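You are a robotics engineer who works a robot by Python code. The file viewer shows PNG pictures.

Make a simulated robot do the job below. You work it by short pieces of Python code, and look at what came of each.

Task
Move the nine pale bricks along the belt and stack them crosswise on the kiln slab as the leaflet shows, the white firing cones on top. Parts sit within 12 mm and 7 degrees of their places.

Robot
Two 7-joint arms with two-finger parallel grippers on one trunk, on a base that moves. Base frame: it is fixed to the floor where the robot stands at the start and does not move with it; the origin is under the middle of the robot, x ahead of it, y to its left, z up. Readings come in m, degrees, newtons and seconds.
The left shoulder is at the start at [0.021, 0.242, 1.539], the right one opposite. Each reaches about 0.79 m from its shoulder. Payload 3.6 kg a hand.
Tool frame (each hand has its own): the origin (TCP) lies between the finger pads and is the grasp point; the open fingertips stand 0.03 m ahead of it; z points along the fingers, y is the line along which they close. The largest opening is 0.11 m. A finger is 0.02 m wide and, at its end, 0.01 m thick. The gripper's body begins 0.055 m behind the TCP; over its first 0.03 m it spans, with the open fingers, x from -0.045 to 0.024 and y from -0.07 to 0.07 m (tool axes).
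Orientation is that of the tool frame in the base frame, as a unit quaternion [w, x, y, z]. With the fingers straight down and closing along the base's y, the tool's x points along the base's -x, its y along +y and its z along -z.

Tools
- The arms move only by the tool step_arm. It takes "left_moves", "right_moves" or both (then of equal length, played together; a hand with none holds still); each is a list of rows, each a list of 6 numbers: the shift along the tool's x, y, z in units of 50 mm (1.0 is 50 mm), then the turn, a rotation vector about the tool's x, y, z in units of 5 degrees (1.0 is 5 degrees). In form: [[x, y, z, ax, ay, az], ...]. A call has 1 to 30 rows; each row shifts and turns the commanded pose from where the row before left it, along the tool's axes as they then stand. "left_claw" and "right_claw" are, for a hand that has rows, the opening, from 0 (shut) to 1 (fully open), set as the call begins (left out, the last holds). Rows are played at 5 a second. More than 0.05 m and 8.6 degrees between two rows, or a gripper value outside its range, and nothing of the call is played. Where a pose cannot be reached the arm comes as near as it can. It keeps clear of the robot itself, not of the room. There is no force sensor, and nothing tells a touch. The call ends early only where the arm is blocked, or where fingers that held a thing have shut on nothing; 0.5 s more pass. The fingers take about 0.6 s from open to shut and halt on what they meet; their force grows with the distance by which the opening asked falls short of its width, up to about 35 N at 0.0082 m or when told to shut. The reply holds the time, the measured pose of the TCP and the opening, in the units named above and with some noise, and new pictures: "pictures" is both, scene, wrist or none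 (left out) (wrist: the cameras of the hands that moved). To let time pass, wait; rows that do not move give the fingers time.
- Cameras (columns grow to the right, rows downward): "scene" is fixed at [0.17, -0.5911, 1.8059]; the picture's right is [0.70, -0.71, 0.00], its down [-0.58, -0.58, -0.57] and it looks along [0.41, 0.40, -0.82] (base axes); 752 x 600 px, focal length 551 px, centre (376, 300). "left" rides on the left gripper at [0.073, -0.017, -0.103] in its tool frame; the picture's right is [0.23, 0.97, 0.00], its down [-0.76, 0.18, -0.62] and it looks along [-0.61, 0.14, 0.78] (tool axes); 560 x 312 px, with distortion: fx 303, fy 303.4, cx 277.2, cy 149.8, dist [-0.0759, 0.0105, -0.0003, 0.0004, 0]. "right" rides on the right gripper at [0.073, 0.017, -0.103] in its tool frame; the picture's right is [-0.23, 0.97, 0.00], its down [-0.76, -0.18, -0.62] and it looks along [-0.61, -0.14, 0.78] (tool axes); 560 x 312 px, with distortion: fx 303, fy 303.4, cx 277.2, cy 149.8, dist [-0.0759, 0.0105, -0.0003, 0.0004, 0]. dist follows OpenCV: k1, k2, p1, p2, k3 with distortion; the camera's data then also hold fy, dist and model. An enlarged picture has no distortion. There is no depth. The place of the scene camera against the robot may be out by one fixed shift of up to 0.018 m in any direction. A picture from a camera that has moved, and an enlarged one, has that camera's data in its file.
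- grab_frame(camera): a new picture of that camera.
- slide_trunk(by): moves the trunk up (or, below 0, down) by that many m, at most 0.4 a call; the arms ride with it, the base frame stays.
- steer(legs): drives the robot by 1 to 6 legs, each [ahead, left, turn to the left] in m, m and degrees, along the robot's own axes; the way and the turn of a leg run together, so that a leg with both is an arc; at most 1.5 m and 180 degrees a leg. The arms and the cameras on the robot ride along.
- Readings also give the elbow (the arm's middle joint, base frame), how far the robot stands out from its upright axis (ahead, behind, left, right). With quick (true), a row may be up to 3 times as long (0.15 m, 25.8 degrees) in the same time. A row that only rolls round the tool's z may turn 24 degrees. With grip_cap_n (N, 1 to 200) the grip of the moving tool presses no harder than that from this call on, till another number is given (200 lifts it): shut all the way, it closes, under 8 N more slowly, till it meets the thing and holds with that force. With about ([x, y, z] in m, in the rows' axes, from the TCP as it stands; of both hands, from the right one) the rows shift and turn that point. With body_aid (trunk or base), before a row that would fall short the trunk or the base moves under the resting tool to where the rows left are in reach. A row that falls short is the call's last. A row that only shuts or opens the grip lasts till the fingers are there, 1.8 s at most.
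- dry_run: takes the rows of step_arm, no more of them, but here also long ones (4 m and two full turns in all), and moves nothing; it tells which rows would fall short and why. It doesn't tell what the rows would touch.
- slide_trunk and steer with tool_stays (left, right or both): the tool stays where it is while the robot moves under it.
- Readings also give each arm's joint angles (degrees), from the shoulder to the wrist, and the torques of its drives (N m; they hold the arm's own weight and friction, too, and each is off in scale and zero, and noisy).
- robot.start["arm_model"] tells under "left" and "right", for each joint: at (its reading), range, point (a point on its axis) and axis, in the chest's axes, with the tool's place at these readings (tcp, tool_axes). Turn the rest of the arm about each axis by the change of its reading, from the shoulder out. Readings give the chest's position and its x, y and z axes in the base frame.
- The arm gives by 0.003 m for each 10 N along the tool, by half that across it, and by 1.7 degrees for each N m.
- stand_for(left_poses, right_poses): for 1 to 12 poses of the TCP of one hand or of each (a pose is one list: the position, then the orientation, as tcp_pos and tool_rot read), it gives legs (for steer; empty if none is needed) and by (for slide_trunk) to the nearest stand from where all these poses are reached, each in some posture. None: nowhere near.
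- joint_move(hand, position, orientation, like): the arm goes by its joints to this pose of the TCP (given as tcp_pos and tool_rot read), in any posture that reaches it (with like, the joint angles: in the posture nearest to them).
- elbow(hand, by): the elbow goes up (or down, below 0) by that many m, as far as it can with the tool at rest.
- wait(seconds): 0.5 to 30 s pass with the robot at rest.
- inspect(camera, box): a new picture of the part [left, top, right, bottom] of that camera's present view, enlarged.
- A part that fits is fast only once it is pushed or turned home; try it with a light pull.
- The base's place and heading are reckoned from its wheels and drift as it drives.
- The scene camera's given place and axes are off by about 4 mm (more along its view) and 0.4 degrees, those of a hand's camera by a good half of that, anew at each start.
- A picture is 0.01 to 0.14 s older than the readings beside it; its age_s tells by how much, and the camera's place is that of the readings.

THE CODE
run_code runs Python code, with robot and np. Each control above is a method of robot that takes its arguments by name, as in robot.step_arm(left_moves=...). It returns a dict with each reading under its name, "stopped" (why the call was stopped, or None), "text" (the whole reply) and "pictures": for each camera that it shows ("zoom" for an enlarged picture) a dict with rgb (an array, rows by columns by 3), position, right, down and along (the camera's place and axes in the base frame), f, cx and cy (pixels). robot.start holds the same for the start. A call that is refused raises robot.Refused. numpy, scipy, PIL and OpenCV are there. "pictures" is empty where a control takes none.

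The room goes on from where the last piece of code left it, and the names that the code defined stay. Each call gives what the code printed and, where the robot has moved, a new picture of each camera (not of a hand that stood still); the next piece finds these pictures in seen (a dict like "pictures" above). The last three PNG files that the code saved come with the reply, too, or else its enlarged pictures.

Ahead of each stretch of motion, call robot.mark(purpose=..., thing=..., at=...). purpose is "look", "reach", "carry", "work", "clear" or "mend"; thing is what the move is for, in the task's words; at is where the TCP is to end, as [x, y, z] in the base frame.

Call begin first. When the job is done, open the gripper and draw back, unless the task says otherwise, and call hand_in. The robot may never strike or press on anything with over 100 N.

Request:
begin()

```text
The code runs in /workdir/runs/start0.
clock: 0.0
left_tcp_pos: [0.3531, 0.3734, 1.1171]
left_tool_rot: [0.0, 0.001, 1.0, 0.001]
left_width: 0.1103
left_joint angles: [18.5, 58.1, -40.4, 101.6, 85.0, -95.7, 60.0]
left_joint torques: [7.71, 10.11, 5.99, 2.46, 0.06, 0.03, -0.07]
left_elbow: [0.0992, 0.496, 1.373]
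right_tcp_pos: [0.3607, -0.3072, 1.0778]
right_tool_rot: [0.0, 0.0, 1.0, -0.001]
right_width: 0.11
right_joint angles: [7.6, -6.6, 18.6, 97.5, 125.3, 128.3, 114.4]
right_joint torques: [8.56, 0.83, -1.64, 6.5, 0.01, 0.01, 0.16]
right_elbow: [0.0862, -0.2182, 1.2364]
trunk travel left (down, up): [-0.652, 0.111]
robot x, y, heading: [0.0008, 0.0024, -0.1]
stands out: [0.418, 0.278, 0.573, 0.378]
chest position: [0.0026, 0.0005, 1.5391]
chest axes: [[1.0, 0.0, -0.0031], [0.0, 1.0, -0.0001], [0.0031, 0.0001, 1.0]]
at 0 s; pictures: scene, right, left
```

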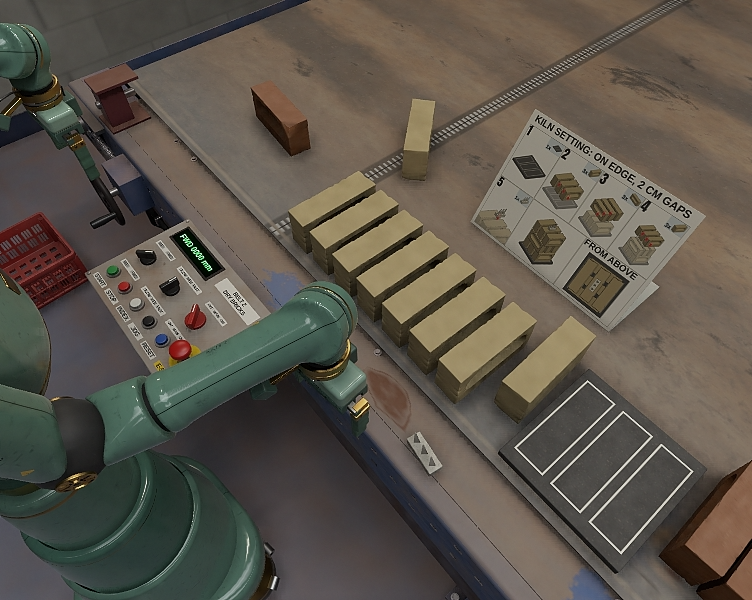

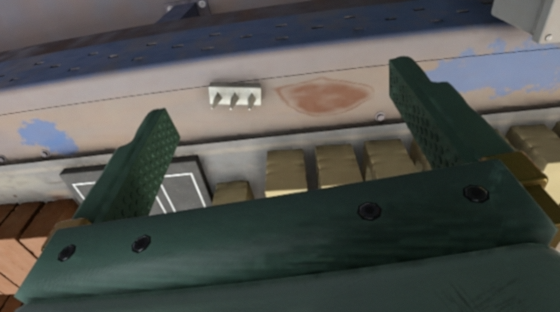

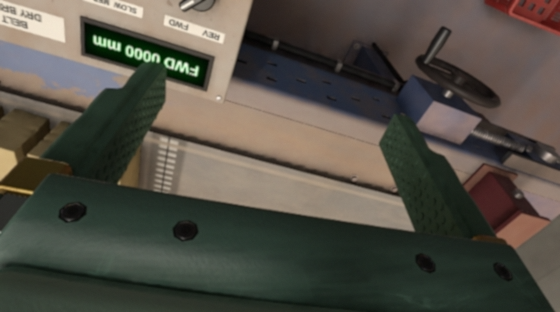

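```python
from PIL import Image
def sv(r,name,key='zoom'):
    p=r['pictures'][key]
    Image.fromarray(p['rgb']).save(name); return p
a=sv(robot.inspect(camera='scene',box=[465,100,715,340]),'a.png')
b=sv(robot.inspect(camera='scene',box=[80,210,280,380]),'b.png')
print(a['rgb'].shape, {k:v for k,v in a.items() if k!='rgb'})
print({k:v for k,v in robot.start.items() if k not in('pictures','text')})
print({k:v for k,v in robot.start['pictures']['scene'].items() if k!='rgb'})
```

```text
(600, 752, 3) {'position': array([ 0.17  , -0.5911,  1.8059]), 'right': array([ 0.702 , -0.7122,  0.    ]), 'down': array([-0.5839, -0.5756, -0.5724]), 'along': array([ 0.4077,  0.4019, -0.8199]), 'f': 1376.9, 'cx': -159.0, 'cy': 500.0, 'age_s': 0.044}
{'stopped': None, 'clock': 0.0, 'left_tcp_pos': [0.3531, 0.3734, 1.1171], 'left_tool_rot': [0.0, 0.001, 1.0, 0.001], 'left_width': 0.1103, 'left_joint angles': [18.5, 58.1, -40.4, 101.6, 85.0, -95.7, 60.0], 'left_joint torques': [7.71, 10.11, 5.99, 2.46, 0.06, 0.03, -0.07], 'left_elbow': [0.0992, 0.496, 1.373], 'right_tcp_pos': [0.3607, -0.3072, 1.0778], 'right_tool_rot': [0.0, 0.0, 1.0, -0.001], 'right_width': 0.11, 'right_joint angles': [7.6, -6.6, 18.6, 97.5, 125.3, 128.3, 114.4], 'right_joint torques': [8.56, 0.83, -1.64, 6.5, 0.01, 0.01, 0.16], 'right_elbow': [0.0862, -0.2182, 1.2364], 'trunk travel left (down, up)': [-0.652, 0.111], 'robot x, y, heading': [0.0008, 0.0024, -0.1], 'stands out': [0.418, 0.278, 0.573, 0.378], 'chest position': [0.0026, 0.0005, 1.5391], 'chest axes': [[1.0, 0.0, -0.0031], [0.0, 1.0, -0.0001], [0.0031, 0.0001, 1.0]], 'arm_model': {'left': {'at': [18.49, 58.06, -40.42, 101.65, 85.03, -95.72, 59.99], 'range': [[-66.0, 170.0], [-23.0, 147.0], [-147.0, 147.0], [2.0, 144.0], [-164.0, 164.0], [-164.0, 164.0], [-172.0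, 172.0]], 'point': [[0.0196, 0.1735, 0.0003], [0.0196, 0.2415, 0.0003], [0.0353, 0.321, -0.0467], [0.0981, 0.4963, -0.1644], [0.186, 0.4718, -0.1963], [0.3513, 0.3724, -0.2302], [0.3515, 0.3724, -0.2852]], 'axis': [[0.0, -1.0, -0.0001], [0.9483, 0.0, 0.3174], [-0.1679, -0.8486, 0.5017], [-0.4098, -0.4027, -0.8184], [-0.8442, 0.5073, 0.1731], [-0.7511, -0.4337, 0.4978], [-0.003, -0.0003, 1.0]], 'slides': [False, False, False, False, False, False, False], 'tcp': [0.3519, 0.3725, -0.4202], 'tool_axes': [[-1.0, -0.0006, -0.003], [-0.0006, 1.0, 0.0003], [0.003, 0.0003, -1.0]]}, 'right': {'at': [7.61, -6.59, 18.6, 97.51, 125.33, 128.32, 114.38], 'range': [[-66.0, 170.0], [-23.0, 147.0], [-147.0, 147.0], [2.0, 144.0], [-164.0, 164.0], [-164.0, 164.0], [-172.0, 172.0]], 'point': [[0.0196, -0.1738, 0.0002], [0.0196, -0.2419, 0.0002], [0.0319, -0.2311, -0.0919], [0.0882, -0.2153, -0.3044], [0.1803, -0.2435, -0.3125], [0.3603, -0.308, -0.2699], [0.3605, -0.3079, -0.3249]], 'axis': [[0.0, -1.0, -0.0001], [-0.9912, 0.0, -0.1327], [0.1318, 0.1148, -0.9846], [-0.3017, -0.9415, -0.1502], [0.9189, -0.3291, 0.2173], [0.7901, 0.358, -0.4975], [0.003, 0.0008, -1.0]], 'slides': [False, False, False, False, False, False, False], 'tcp': [0.3609, -0.3078, -0.4599], 'tool_axes': [[-1.0, -0.0002, -0.003], [-0.0002, 1.0, 0.0008], [0.003, 0.0008, -1.0]]}}}
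{'position': array([ 0.17  , -0.5911,  1.8059]), 'right': array([ 0.702 , -0.7122,  0.    ]), 'down': array([-0.5839, -0.5756, -0.5724]), 'along': array([ 0.4077,  0.4019, -0.8199]), 'f': 550.8, 'cx': 376.0, 'cy': 300.0, 'age_s': 0.044}
at 0 s; pictures: a.png, b.png
```

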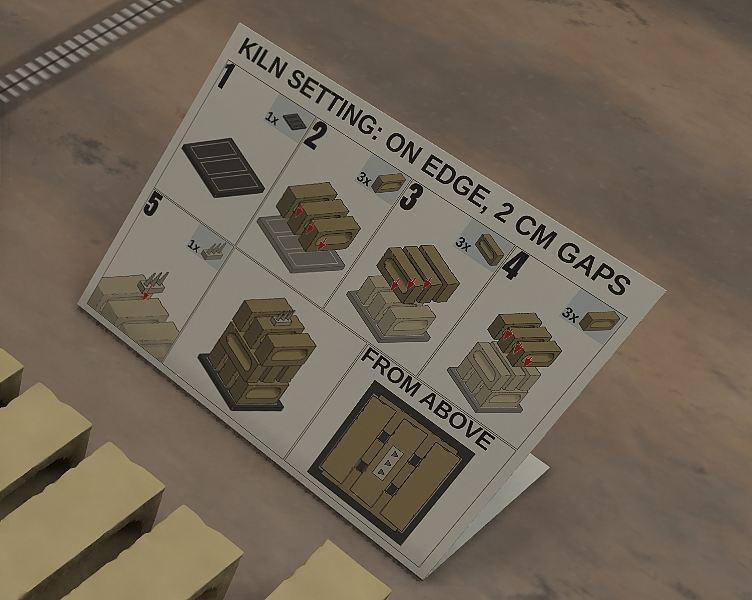

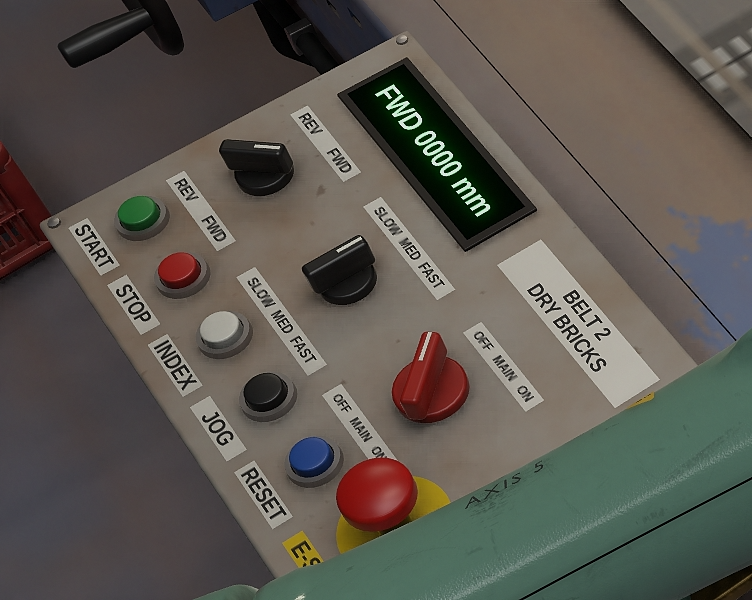

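```python
import cv2
S=robot.start['pictures']['scene']
def zoom(box,cam='scene'):
    return robot.inspect(camera=cam,box=box)['pictures']['zoom']
def ray(p,u,v):
    d=p['along']+p['right']*(u-p['cx'])/p['f']+p['down']*(v-p['cy'])/p.get('fy',p['f'])
    return d/np.linalg.norm(d)
def proj(p,X):
    X=np.asarray(X,float)-p['position']
    z=X@p['along']
    return np.stack([p['cx']+p['f']*(X@p['right'])/z,p['cy']+p.get('fy',p['f'])*(X@p['down'])/z],-1)
def onz(p,u,v,z):
    d=ray(p,u,v); return p['position']+d*(z-p['position'][2])/d[2]
# mosaic of scene at 6x
def mosaic(box,s=6):
    x0,y0,x1,y1=box
    W,H=int((x1-x0)*s),int((y1-y0)*s)
    M=dict(S); M['f']=S['f']*s; M['cx']=(S['cx']-x0)*s; M['cy']=(S['cy']-y0)*s
    out=np.zeros((H,W,3),np.uint8)
    w,h=752/s,600/s
    nx=int(np.ceil((x1-x0)/(w-4))); ny=int(np.ceil((y1-y0)/(h-4)))
    for i in range(nx):
        for j in range(ny):
            l=min(max(x0-2+i*(w-4),0),752-w); t=min(max(y0-2+j*(h-4),0),600-h)
            z=zoom([int(l),int(t),int(l)+int(w),int(t)+int(h)])
            for k in ('position','right','down','along'): M[k]=z[k]
            k=M['f']/z['f']
            A=np.array([[k,0,M['cx']-k*z['cx']],[0,k,M['cy']-k*z['cy']]])
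            im=cv2.warpAffine(z['rgb'],A,(W,H),flags=cv2.INTER_CUBIC)
            m=cv2.warpAffine(np.pad(np.full((594,746),255,np.uint8),3),A,(W,H))>250
            out[m]=im[m]
    M['rgb']=out
    return M
M=mosaic([465,100,715,340])
src=np.float32([[240,22],[667,291],[422,580],[78,304]])
src=(src-[a['cx'],a['cy']])*M['f']/a['f']+[M['cx'],M['cy']]
H=cv2.getPerspectiveTransform(np.float32(src),np.float32([[0,0],[1400,0],[1400,1000],[0,1000]]))
Image.fromarray(cv2.warpPerspective(M['rgb'],H,(1400,1000),flags=cv2.INTER_CUBIC)).save('a.png')
```

```text
at 0 s; pictures: a.png
```

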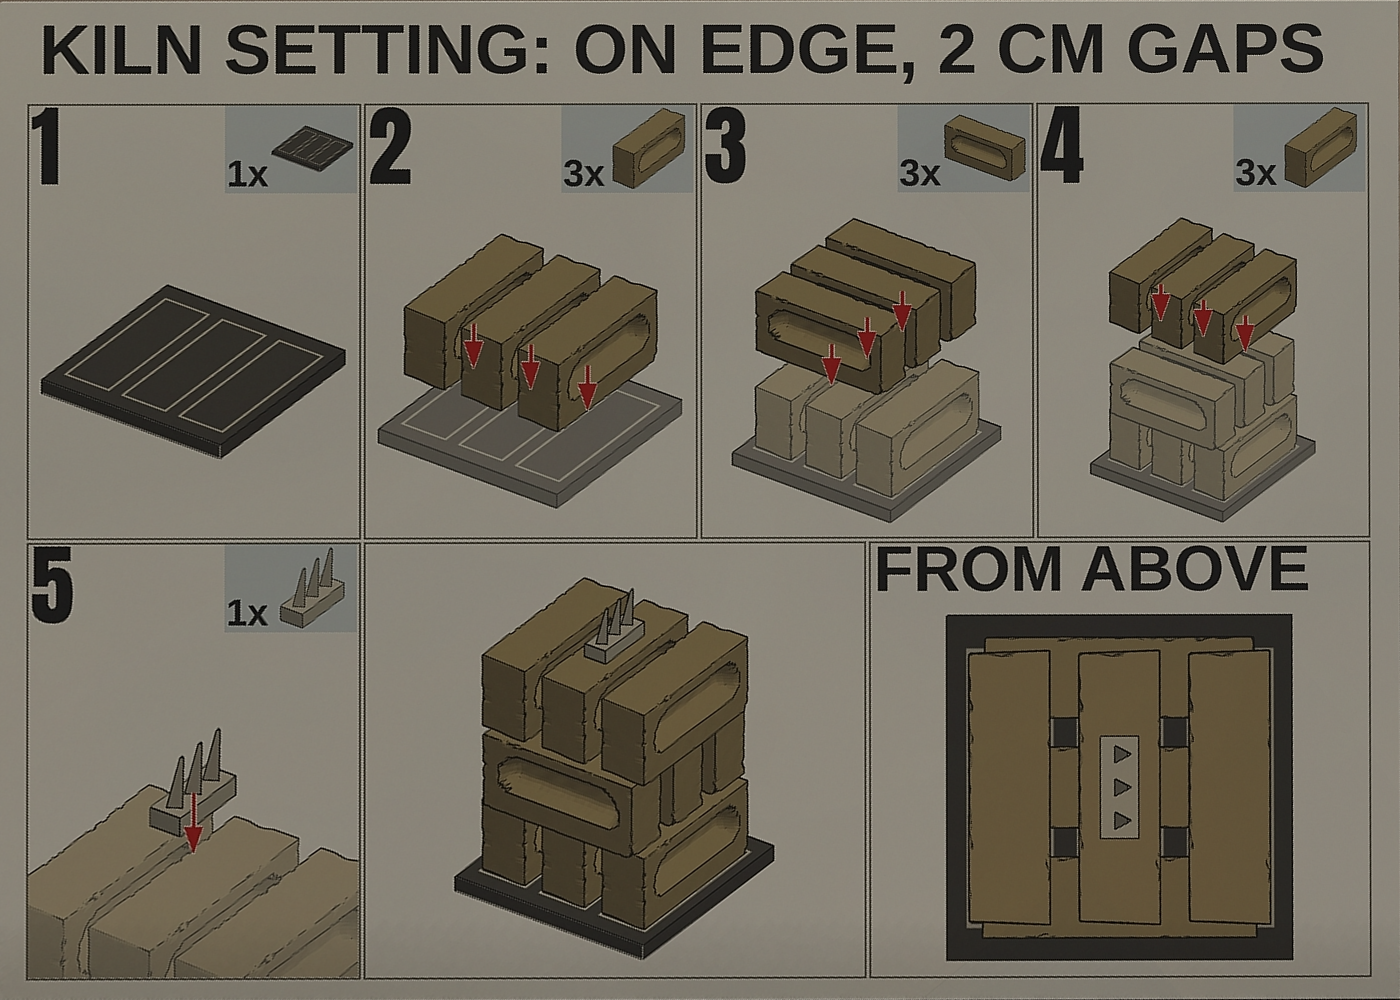

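```python
M1=mosaic([270,80,490,330],5); Image.fromarray(M1['rgb']).save('a.png')
M2=mosaic([370,240,610,490],5); Image.fromarray(M2['rgb']).save('b.png')
M3=mosaic([485,355,750,598],5); Image.fromarray(M3['rgb']).save('c.png')
```

```text
at 0 s; pictures: a.png, b.png, c.png
```

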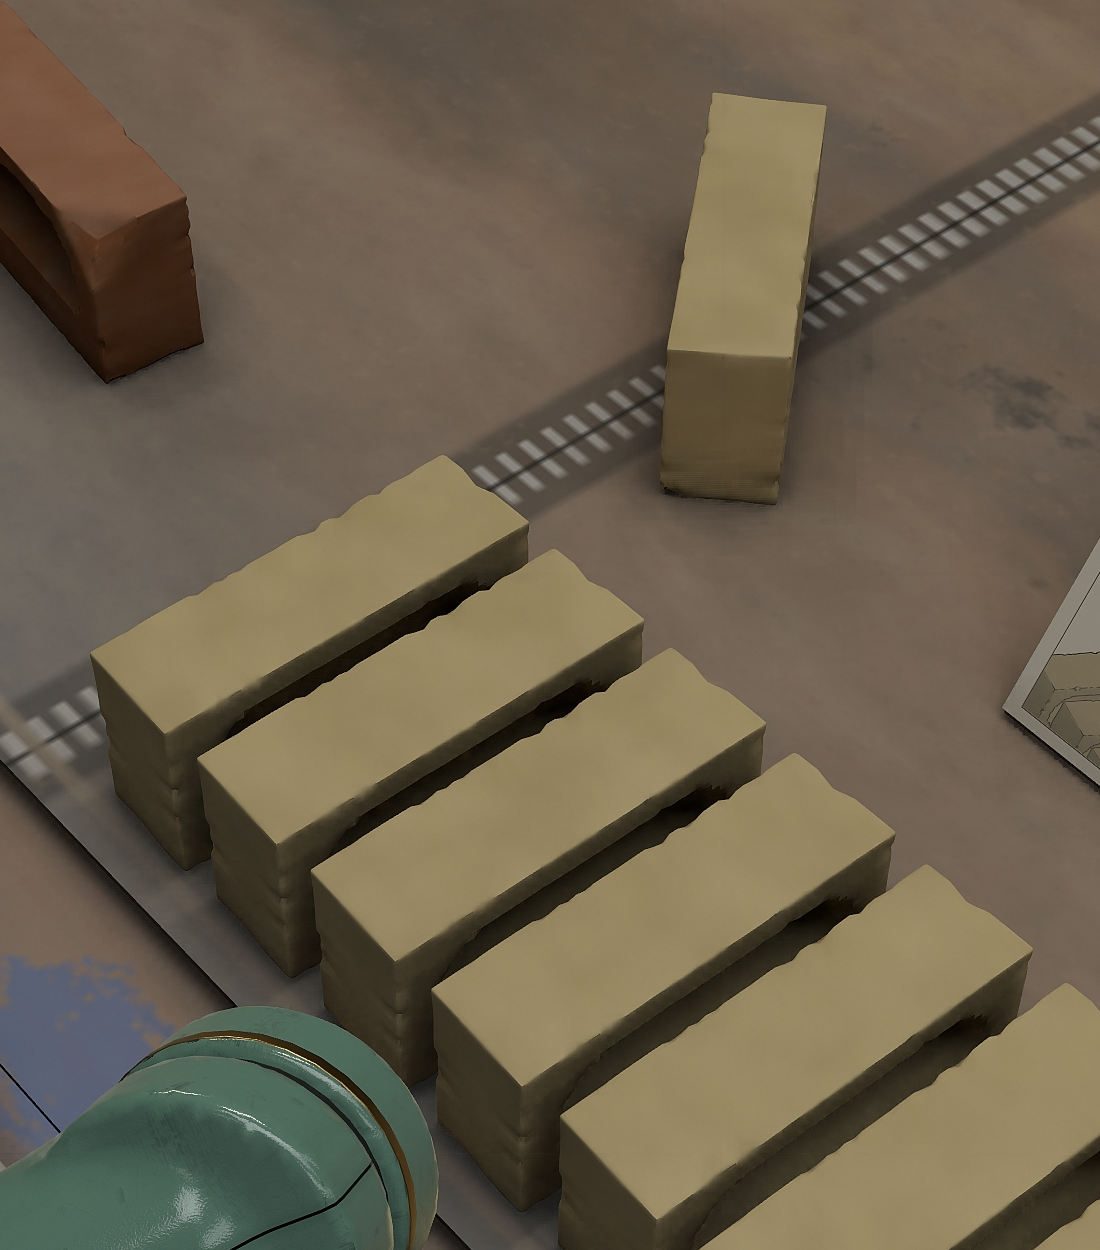

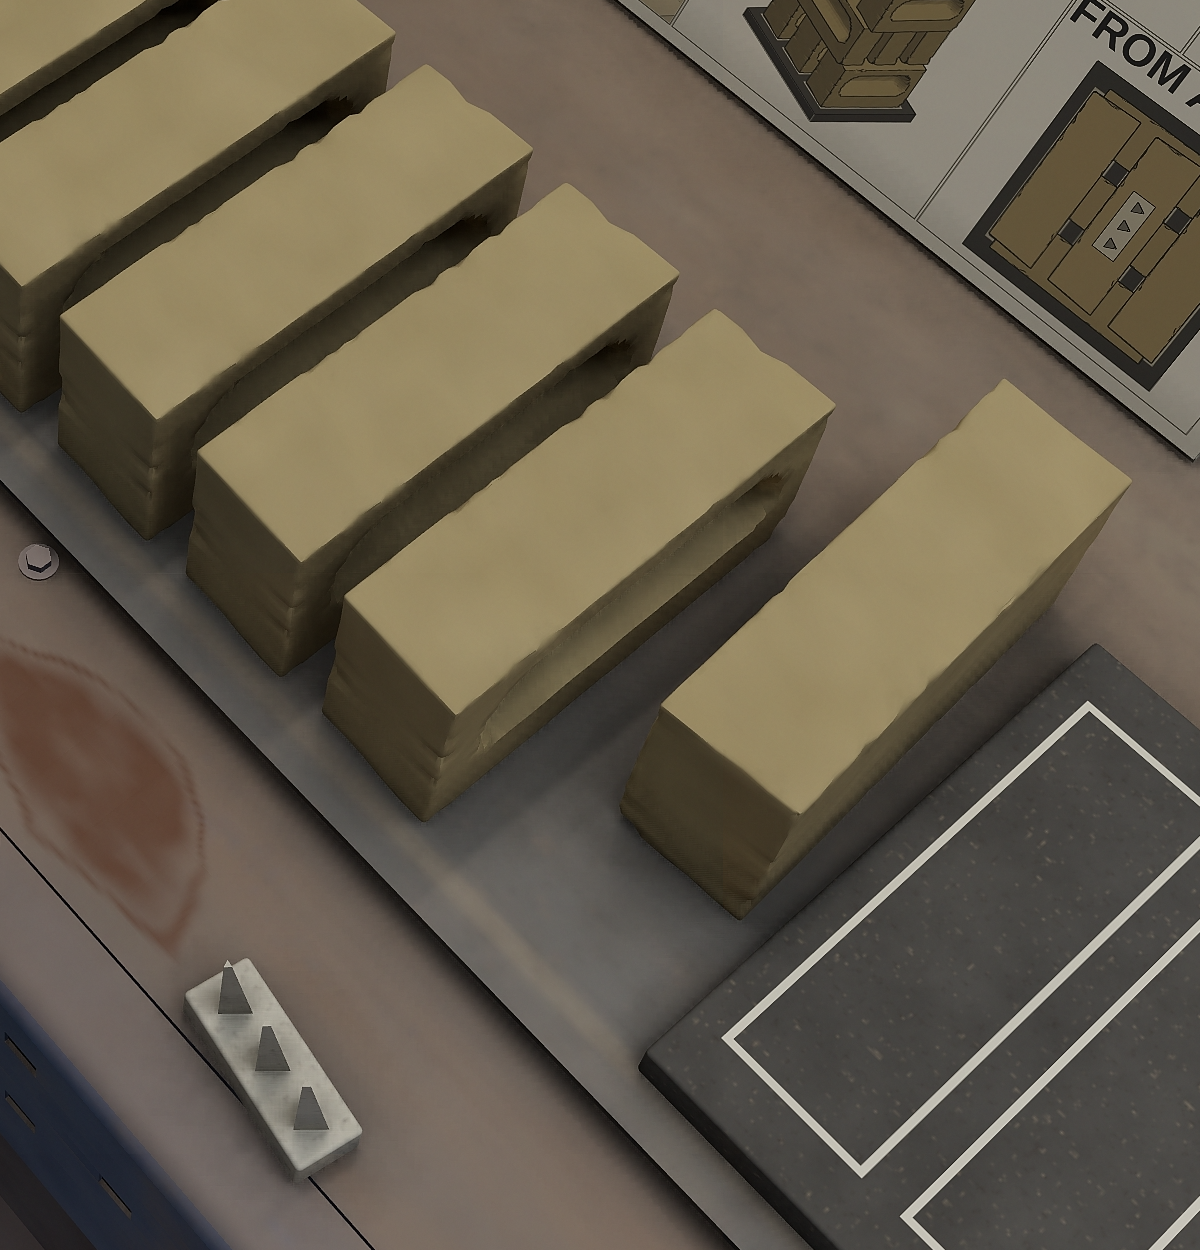

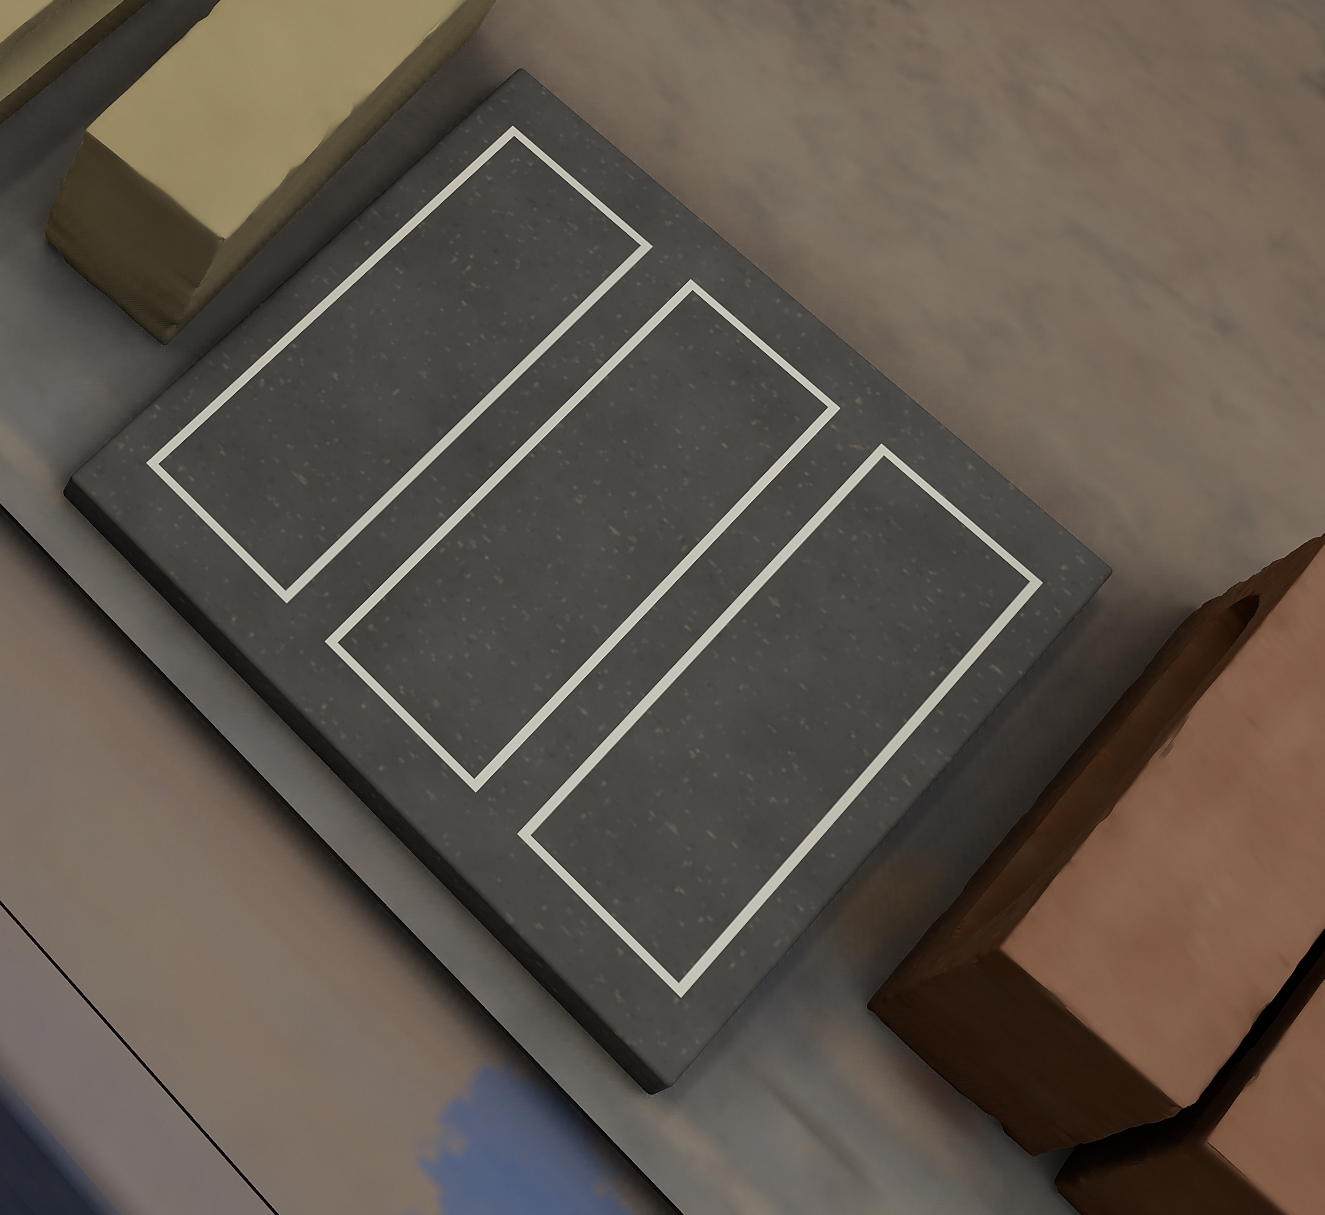

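```python
R1=zoom([190,60,410,200],'right'); Image.fromarray(R1['rgb']).save('a.png')
R2=zoom([20,110,230,240],'right'); Image.fromarray(R2['rgb']).save('b.png')
L1=zoom([140,60,400,220],'left'); Image.fromarray(L1['rgb']).save('c.png')
for p in (R1,R2,L1): print(p['rgb'].shape,{k:v for k,v in p.items() if k!='rgb'})
```

```text
(312, 560, 3) {'position': array([ 0.2867, -0.2918,  1.1815]), 'right': array([ 2.255e-01,  9.743e-01, -6.000e-04]), 'down': array([ 0.7627, -0.1761,  0.6224]), 'along': array([ 0.6062, -0.1408, -0.7827]), 'f': 662.9, 'cx': 228.4, 'cy': 200.3, 'age_s': 0.027}
(312, 560, 3) {'position': array([ 0.2867, -0.2918,  1.1815]), 'right': array([ 2.255e-01,  9.743e-01, -6.000e-04]), 'down': array([ 0.7627, -0.1761,  0.6224]), 'along': array([ 0.6062, -0.1408, -0.7827]), 'f': 683.8, 'cx': 642.8, 'cy': 94.8, 'age_s': 0.027}
(312, 560, 3) {'position': array([0.28  , 0.3563, 1.2212]), 'right': array([-2.271e-01,  9.739e-01,  6.000e-04]), 'down': array([0.7619, 0.1773, 0.6231]), 'along': array([ 0.6067,  0.1419, -0.7822]), 'f': 578.6, 'cx': 294.5, 'cy': 175.1, 'age_s': 0.023}
at 0 s; pictures: a.png, b.png, c.png
```

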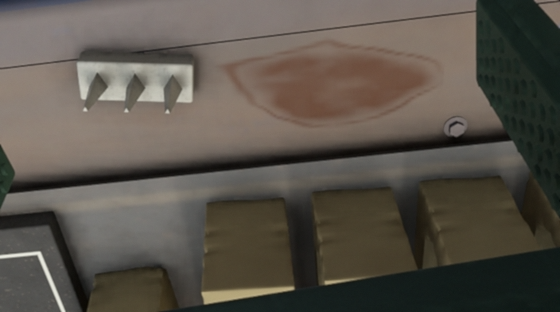

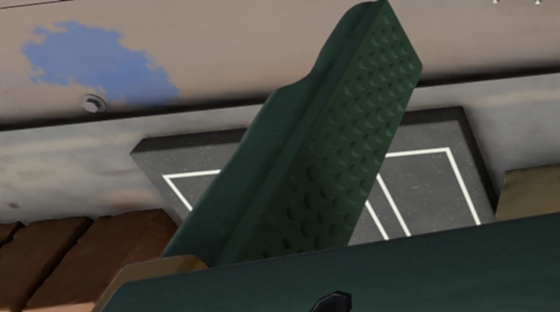

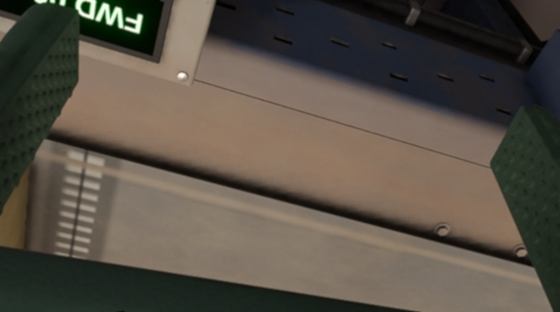

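```python
def tri(obs):
    A=np.zeros((3,3));b=np.zeros(3)
    for p,u,v in obs:
        d=ray(p,u,v);P=np.eye(3)-np.outer(d,d);A+=P;b+=P@p['position']
    X=np.linalg.solve(A,b)
    res=[]
    for p,u,v in obs:
        d=ray(p,u,v);w=X-p['position'];res.append((w-d*(w@d))*1000)
    return X,np.round(res,1)
np.set_printoptions(precision=4,suppress=True,linewidth=160)
for n,o in dict(bolt=[(M2,39,559),(R1,456,128)],
 l0=[(M3,146,463),(R2,450,148)],l1=[(M3,681,998),(R2,162,175)],
 cone1=[(M2,247,958),(R1,193,102)],cone2=[(M2,362,1132),(R1,81,99)],cone3=[(M2,299,1173),(R1,78,61)],cone4=[(M2,185,994),(R1,194,65)],tip=[(M2,228,963),(R1,168,111)],
 br=[(M2,430,822),(R1,207,202)],br2=[(M2,322,712),(R1,284,199)]).items():
    X,r=tri(o);print(n,X,r[0])
G1=zoom([300,350,400,450]);Image.fromarray(G1['rgb']).save('a.png')
G2=zoom([50,130,175,230]);Image.fromarray(G2['rgb']).save('b.png')
for G,t in((G1,robot.start['right_tcp_pos']),(G2,robot.start['left_tcp_pos'])):
    t=np.array(t)
    print(proj(G,[t+[sx*.01,sy*.055,-.03] for sy in(-1,1) for sx in (-1,1)]))
```

```text
bolt [ 0.5969 -0.1782  0.7477] [-2.1 -4.4 -2.6]
l0 [ 0.6133 -0.5208  0.7883] [-3.  -1.7 -1.4]
l1 [ 0.5891 -0.7621  0.7877] [-3.3 -1.1 -1.2]
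cone1 [ 0.5155 -0.3682  0.7728] [-3.3 -1.7 -1.5]
cone2 [ 0.4948 -0.4446  0.7738] [-3.3 -1.2 -1.2]
cone3 [ 0.4675 -0.4372  0.7712] [-3.1 -0.9 -1. ]
cone4 [ 0.4879 -0.3605  0.7725] [-3.3 -1.4 -1.3]
tip [ 0.4917 -0.3756  0.8225] [-3.9 -1.9 -1.7]
br [ 0.6134 -0.3818  0.7636] [-3.6 -2.9 -2.1]
br2 [ 0.6177 -0.3198  0.7708] [-2.7 -2.9 -2. ]
[[380.1581 525.5988]
 [440.0486 468.6149]
 [ 76.8487 230.0407]
 [136.5313 178.9277]]
[[261.1204 333.1135]
 [319.3889 301.1946]
 [ 89.1736 165.8877]
 [146.3528 136.5431]]
at 0 s; pictures: a.png, b.png
```

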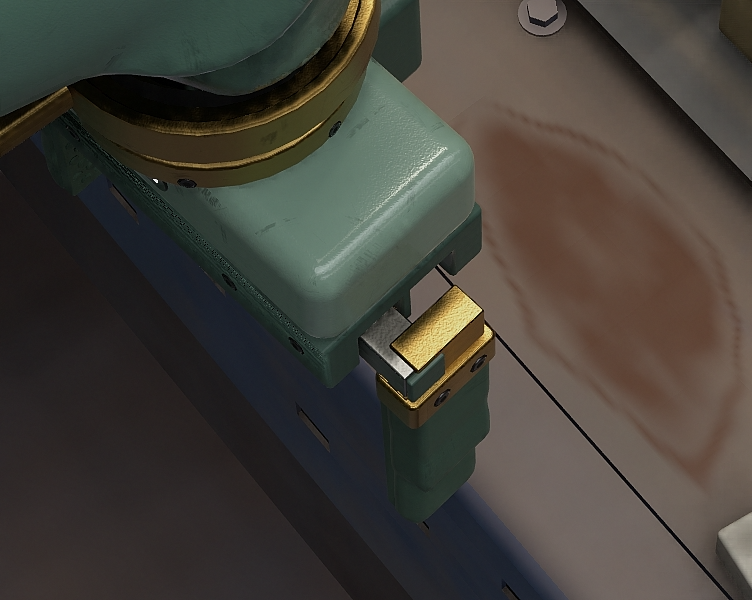

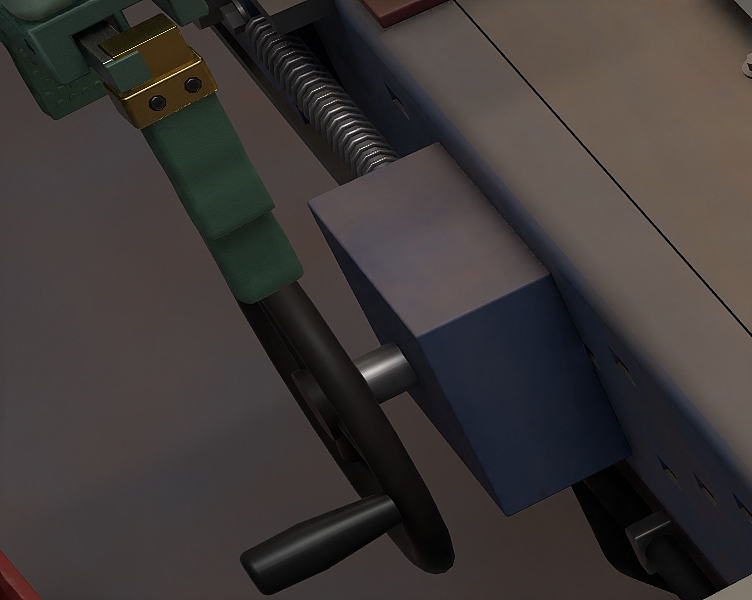

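```python
from scipy.optimize import least_squares
from scipy.spatial.transform import Rotation as Ro
def Rz(d): return Ro.from_euler('z',d,degrees=True).as_matrix()
def q2R(q): return Ro.from_quat([q[1],q[2],q[3],q[0]]).as_matrix()
def R2q(R):
    q=Ro.from_matrix(R).as_quat(); return [float(q[3]),float(q[0]),float(q[1]),float(q[2])]
def adj(p,dt,dr):
    R=Ro.from_rotvec(np.radians(dr)).as_matrix(); q=dict(p); q['position']=p['position']+dt
    for k in('right','down','along'): q[k]=R@p[k]
    return q
# corners: near-left, far-left, far-right, near-right, bottom near-right
BO={1:(M1,[(90,654),(444,454),(529,522),(166,735),(187,871)]),
2:(M1,[(197,758),(554,548),(644,621),(277,844),(292,979)]),
3:(M1,[(311,871),(671,647),(767,723),(396,963)]),
4:(M1,[(432,990),(795,753),(896,834),(523,1087),(524,1212)]),
5:(M2,[(60,316),(427,64),(533,151),(157,419),(149,540)]),
6:(M2,[(197,451),(568,183),(680,275),(301,562),(284,677)]),
7:(M2,[(344,597),(716,309),(835,405),(456,714),(428,822)]),
8:(M2,[(662,707),(1003,378),(1132,482),(800,814),(742,920)]),
9:(M1,[(667,350),(713,93),(827,105),(792,358),(777,504)])}
SO=[[(146,463),(513,126),(653,246),(287,603)],[(325,641),(691,279),(840,408),(475,793)],[(517,834),(882,443),(1043,582),(681,998)]]
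CS=np.array([[-1,1],[1,1],[1,-1],[-1,-1]])*.5
def rect(x,y,a,L,W,z,off=0):
    return np.c_[CS*[L,W]+[0,off],np.zeros(4)]@Rz(a).T+[x,y,z]
P0=dict(st=[0,0,0],sr=[0,0,0],rt=[0,0,0],rr=[0,0,0],z0=[.77],dim=[.19,.057,.09],slab=[.7,-.65,-5,.015,.195,.063,.077],bolt=[.59,-.18,.77],cone=[.49,-.40,75,.07,.026,.78],tip=[.49,-.375,.82])
for i,(m,c) in BO.items():
    X=np.array([onz(m,*uv,.86) for uv in c[:4]]);d=X[1]+X[2]-X[0]-X[3]
    P0['b%d'%i]=[*X.mean(0)[:2],np.degrees(np.arctan2(d[1],d[0]))]
def pack(P): return np.concatenate([np.array(P[k],float) for k in P])
def unpack(x,P0):
    P={};i=0
    for k in P0: n=len(P0[k]);P[k]=x[i:i+n];i+=n
    return P
tR=np.array(robot.start['right_tcp_pos']);tL=np.array(robot.start['left_tcp_pos'])
RD=np.diag([-1.,1,-1])
def wadj(p,P,Rt=RD): return adj(p,Rt@P['rt'],Rt@P['rr'])
def res0(P):
    r=[P['st']/.01,P['sr']/.3,P['rt']/.002,P['rr']/.2]
    sc=lambda m:adj(m,P['st'],P['sr'])
    L,W,Hh=P['dim'];z0=P['z0'][0]
    for i,(m,c) in BO.items():
        X=rect(*P['b%d'%i],L,W,z0+Hh);X=np.vstack([X,X[3]-[0,0,Hh]])
        r.append((proj(sc(m),X[:len(c)])-c).ravel()/2.5)
    x,y,a,t,l,w,p=P['slab']
    RX=[rect(x,y,a,l,w,z0+t,p*(1-k)) for k in range(3)]
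    for k in range(3): r.append((proj(sc(M3),RX[k])-SO[k]).ravel()/1)
    r.append([(p-W-.02)/.001,(t-.014)/.002])
    r.append((proj(wadj(R2,P),[RX[0][0],RX[2][3]])-[(450,148),(162,175)]).ravel()/1)
    r.append((proj(sc(M2),P['bolt'])-(39,559))/2);r.append((proj(wadj(R1,P),P['bolt'])-(456,128))/1.5)
    r.append((proj(sc(M2),P['tip'])-(228,963))/2);r.append((proj(wadj(R1,P),P['tip'])-(168,111))/1.5)
    X=rect(*P['cone'])
    r.append((proj(sc(M2),X)-[(299,1174),(184,993),(247,956),(363,1132)]).ravel()/3)
    r.append((proj(wadj(R1,P),X)-[(78,61),(194,65),(193,102),(81,99)]).ravel()/2)
    r.append((proj(sc(G1),[tR+[-.009,-.064,-.03],tR+[.009,-.064,-.03]])-[(421,523),(475,470)]).ravel()/5)
    r.append((proj(sc(G2),[tL+[-.009,-.064,-.03],tL+[.009,-.064,-.03]])-[(250,305),(303,273)]).ravel()/5)
    return np.concatenate(r)
o=least_squares(lambda x:res0(unpack(x,P0)),pack(P0),x_scale='jac')
P=unpack(o.x,P0);sd=unpack(np.sqrt(np.diag(np.linalg.inv(o.jac.T@o.jac))),P0)
for k in P: print(k,P[k],sd[k])
print(o.cost*2,len(o.fun));print(np.round(o.fun,1))
```

```text
st [-0.0016  0.0062 -0.0167] [0.0028 0.0017 0.0028]
sr [-0.2307  0.0581 -0.2323] [0.1191 0.1845 0.1028]
rt [ 0.0001  0.0006 -0.0007] [0.0015 0.0015 0.0019]
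rr [-0.113   0.0172  0.1202] [0.1558 0.1719 0.1447]
z0 [0.7757] [0.005]
dim [0.2087 0.0625 0.0961] [0.0015 0.0005 0.001 ]
slab [ 0.7018 -0.6499 -5.8693  0.0147  0.2174  0.0677  0.0854] [0.0033 0.0021 0.1092 0.002  0.0016 0.0005 0.0006]
bolt [ 0.5874 -0.184   0.757 ] [0.0042 0.0032 0.0082]
cone [ 0.4883 -0.4032 74.7545  0.0793  0.029   0.7706] [0.0022 0.0013 0.6343 0.0011 0.001  0.0051]
tip [ 0.4883 -0.3763  0.8212] [0.0023 0.0013 0.005 ]
b1 [ 0.7604  0.1331 -5.9438] [0.0039 0.0038 0.3826]
b2 [ 0.7518  0.0505 -6.0935] [0.0038 0.0033 0.3611]
b3 [ 0.7435 -0.0325 -5.8508] [0.0037 0.0029 0.359 ]
b4 [ 0.7349 -0.1153 -5.9661] [0.0036 0.0024 0.3188]
b5 [ 0.7264 -0.1977 -6.0971] [0.0035 0.002  0.2991]
b6 [ 0.7179 -0.2807 -6.1409] [0.0035 0.0017 0.2802]
b7 [ 0.7095 -0.3631 -5.8763] [0.0034 0.0015 0.2624]
b8 [ 0.7614 -0.4708 -2.7631] [0.0038 0.0015 0.2454]
b9 [ 1.1025  0.1651 35.9985] [0.0064 0.0043 0.3394]
59.97113614149223 162
[-0.2  0.6 -1.7 -0.8  0.2 -0.8  0.1  0.3 -0.4 -0.6  0.1  0.6 -0.9  0.2  0.3 -0.  -0.7  0.8  0.5 -0.7  0.7 -0.2 -1.2  0.6  0.7 -0.1 -0.6  0.4  0.5 -0.3  0.6
 -0.6 -0.9  0.5  0.6 -0.2 -0.8  0.7  1.1 -0.9 -1.2  0.4  0.7 -0.5 -0.5  0.4  0.7 -0.5  0.2  0.1 -1.2  0.4  0.6 -0.3 -0.3  0.3  0.7 -0.3  0.2 -0.1 -1.   0.6
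  0.4 -0.4 -0.2  0.5  0.9 -0.5 -0.1 -0.3 -1.   0.3  0.2 -0.9 -0.   0.8  1.1 -0.2 -0.3 -0.1  0.6 -1.7 -0.7  0.7  0.9 -1.3 -0.5  1.7 -0.3  0.5  0.1 -1.  -0.3
  0.4  0.1 -0.1 -0.1  0.7  0.1 -0.   0.3  0.  -0.  -0.5 -0.1  0.1 -0.5  0.2 -0.3  0.4 -0.1 -0.2  0.9  0.1  0.8 -0.4  0.1 -0.1 -0.3  0.3 -0.1  0.3 -0.5 -0.7
  2.9  0.4 -0.8 -0.8  0.1  0.1  0.1  0.4  0.5  0.3 -0.2  0.7  0.6  0.8 -0.2 -0.6 -0.1  0.1  0.1  0.2  0.2  0.3 -0.5  0.1 -0.  -0.   0.4  0.1  0.2 -0.2 -0.4
  0.1 -0.3  0.2  0.2 -0.5  0.3  0. ]
at 0 s; pictures: none, as the robot has not moved
```

```python
F1=zoom([30,95,230,245],'right');F2=zoom([370,45,560,195],'right')
def up(p,k=2):
    q=dict(p);q['rgb']=cv2.resize(p['rgb'],None,fx=k,fy=k,interpolation=cv2.INTER_CUBIC);q['f']=p['f']*k;q['cx']=p['cx']*k;q['cy']=p['cy']*k;return q
def ortho(p,O,ex,ey,w,h,res):
    u,v=np.meshgrid(np.arange(w)-w/2,np.arange(h)-h/2)
    X=np.array(O)+u[...,None]*res*np.array(ex)+v[...,None]*res*np.array(ey)
    uv=projd(p,X).astype(np.float32)-.5
    return cv2.remap(p['rgb'],uv[...,0],uv[...,1],cv2.INTER_CUBIC)
def projd(p,X):
    if 'dist' not in p: return proj(p,X)
    X=np.asarray(X,float)-p['position'];z=X@p['along'];x=X@p['right']/z;y=X@p['down']/z
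    k1,k2,p1,p2,k3=p['dist'];r2=x*x+y*y;s=1+k1*r2+k2*r2*r2
    return np.stack([p['cx']+p['f']*(x*s+2*p1*x*y+p2*(r2+2*x*x)),p['cy']+p['fy']*(y*s+p1*(r2+2*y*y)+2*p2*x*y)],-1)
ims=[]
for F,s in((F1,-1),(F2,1)):
    im=ortho(F,tR+[-.01,s*.06,0],[0,1,0],[0,0,-1],500,900,1e-4).copy()
    im=np.clip(im*2.0,0,255).astype(np.uint8)
    for k in range(0,900,100): cv2.line(im,(0,k+50),(500,k+50),(255,255,0),1)
    for k in range(0,500,50): cv2.line(im,(k,0),(k,900),(255,255,0),1)
    ims.append(im)
Image.fromarray(np.hstack(ims)).save('a.png')
Image.fromarray(np.vstack([up(F1)['rgb'],up(F2)['rgb']])).save('b.png')
def Rt(yaw): return Rz(yaw)@RD
def pose(p,yaw): return [float(v) for v in p]+R2q(Rt(yaw))
ps=[pose([.761,-.471,.86],-3),pose([.71,-.363,.86],-6),pose([.693,-.735,.88],-6),pose([.693,-.735,1.12],-6),pose([.787,-.659,.98],84),pose([.617,-.641,.98],84),pose([.488,-.403,.79],75)]
print(robot.stand_for(right_poses=ps)['text'])
print(robot.stand_for(right_poses=ps+[pose([.76,.133,.86],-6)])['text'])
print(robot.stand_for(right_poses=[pose([1.1025,.165,.86],36)])['text'])
print(robot.stand_for(left_poses=[pose([1.1025,.165,.86],36)])['text'])
```

```text
legs: [[0.225, -0.3, 0.0]]
by: -0.4
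legs: [[0.225, -0.225, 0.0], [0.0, 0.0, 60.0]]
by: -0.3
legs: None
by: None
legs: None
by: None
at 0 s; pictures: scene, a.png, b.png
```

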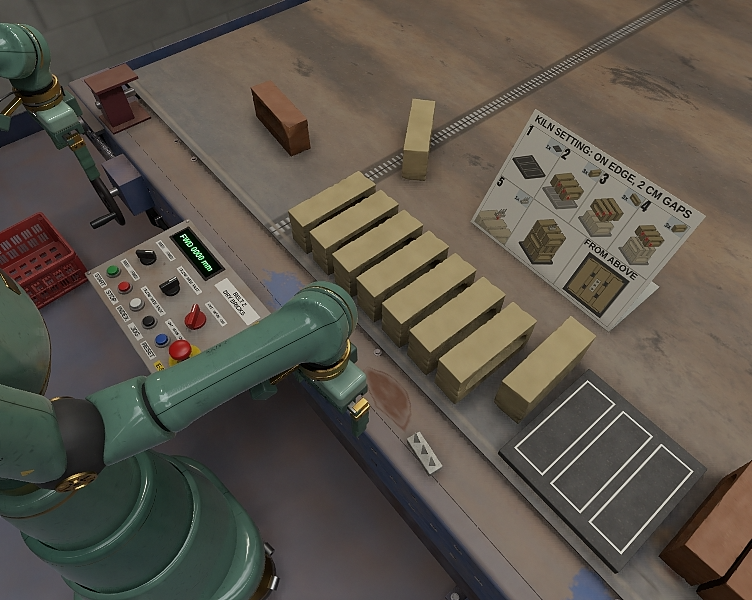

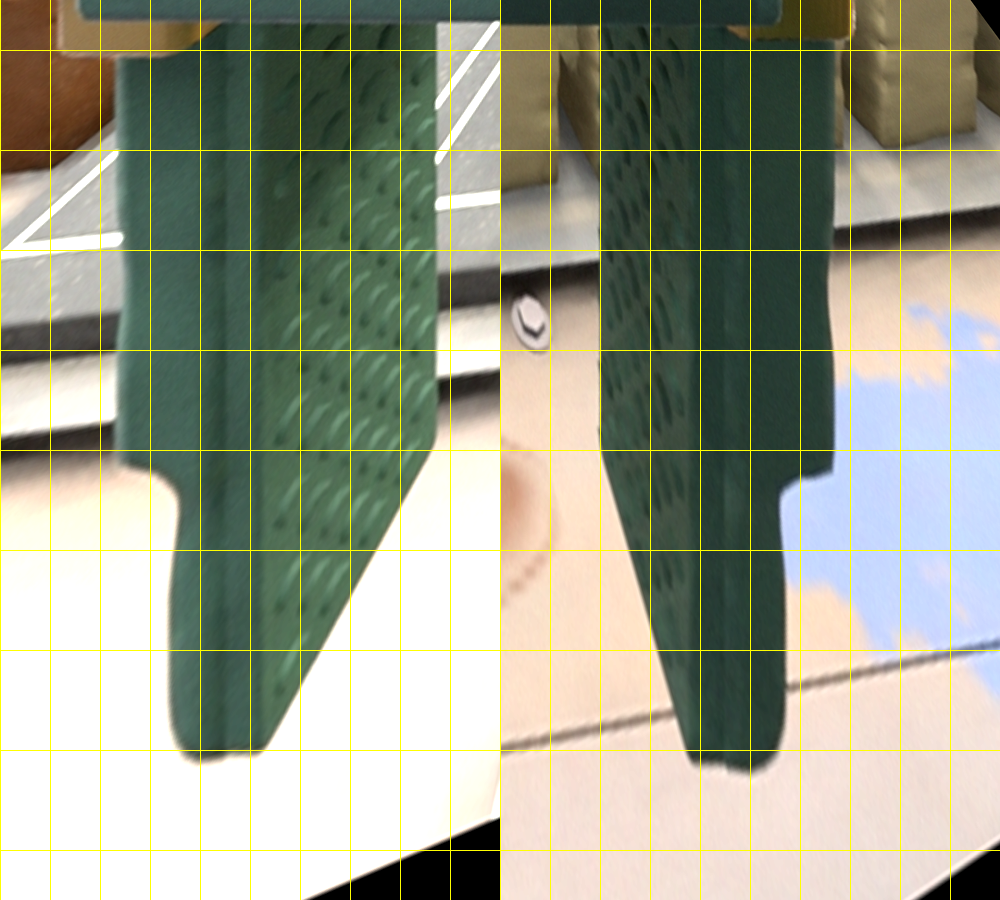

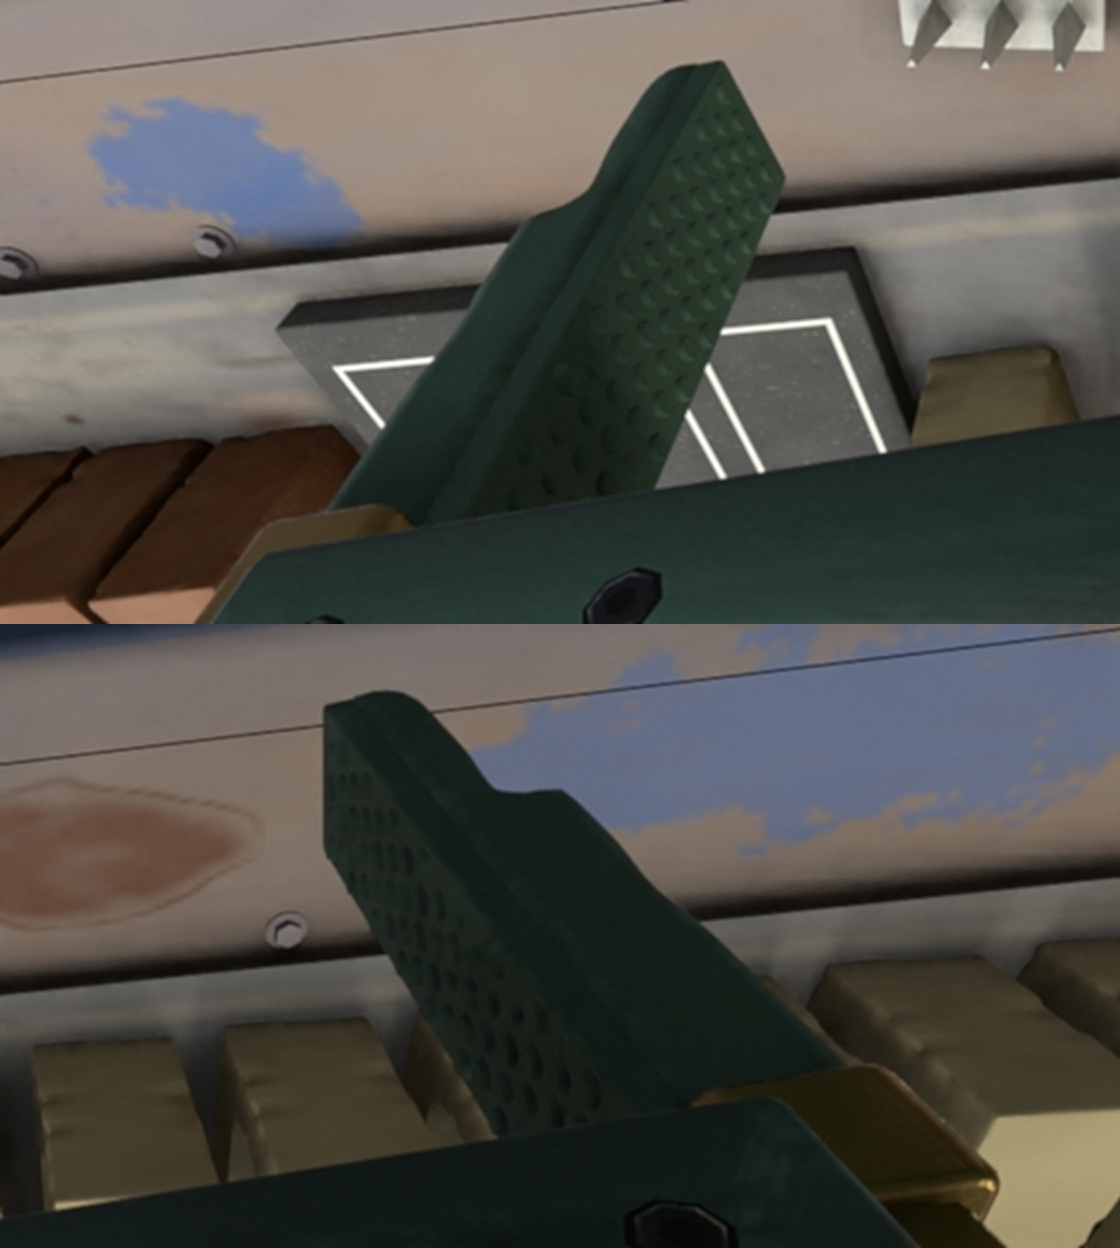

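```python
MA=mosaic([0,0,752,600],2); Image.fromarray(np.clip(MA['rgb']*1.4,0,255).astype(np.uint8)).save('a.png')
sc=lambda m:adj(m,P['st'],P['sr'])
def topv(p,c,z,w,h,res,grid=.1,gain=1.3):
    im=np.clip(ortho(p,[c[0],c[1],z],[0,-1,0],[-1,0,0],w,h,res)*gain,0,255).astype(np.uint8)
    if grid:
        for x in np.arange(-2,3,grid):
            v=int(round(h/2-(x-c[0])/res));cv2.line(im,(0,v),(w,v),(255,255,0),1);cv2.putText(im,'%.2f'%x,(2,v-2),0,.4,(255,255,255))
        for y in np.arange(-2,3,grid):
            u=int(round(w/2-(y-c[1])/res));cv2.line(im,(u,0),(u,h),(255,255,0),1);cv2.putText(im,'%.2f'%y,(u+2,12),0,.4,(255,255,255))
    return im
Image.fromarray(topv(sc(MA),[.55,.05],.76,1400,1000,.0015)).save('b.png')
W0=robot.grab_frame(camera='right')['pictures']['right'];W1=robot.grab_frame(camera='left')['pictures']['left']
Image.fromarray(np.clip(np.vstack([up(W0)['rgb'],up(W1)['rgb']])*1.5,0,255).astype(np.uint8)).save('c.png')
```

```text
at 0 s; pictures: a.png, b.png, c.png
```

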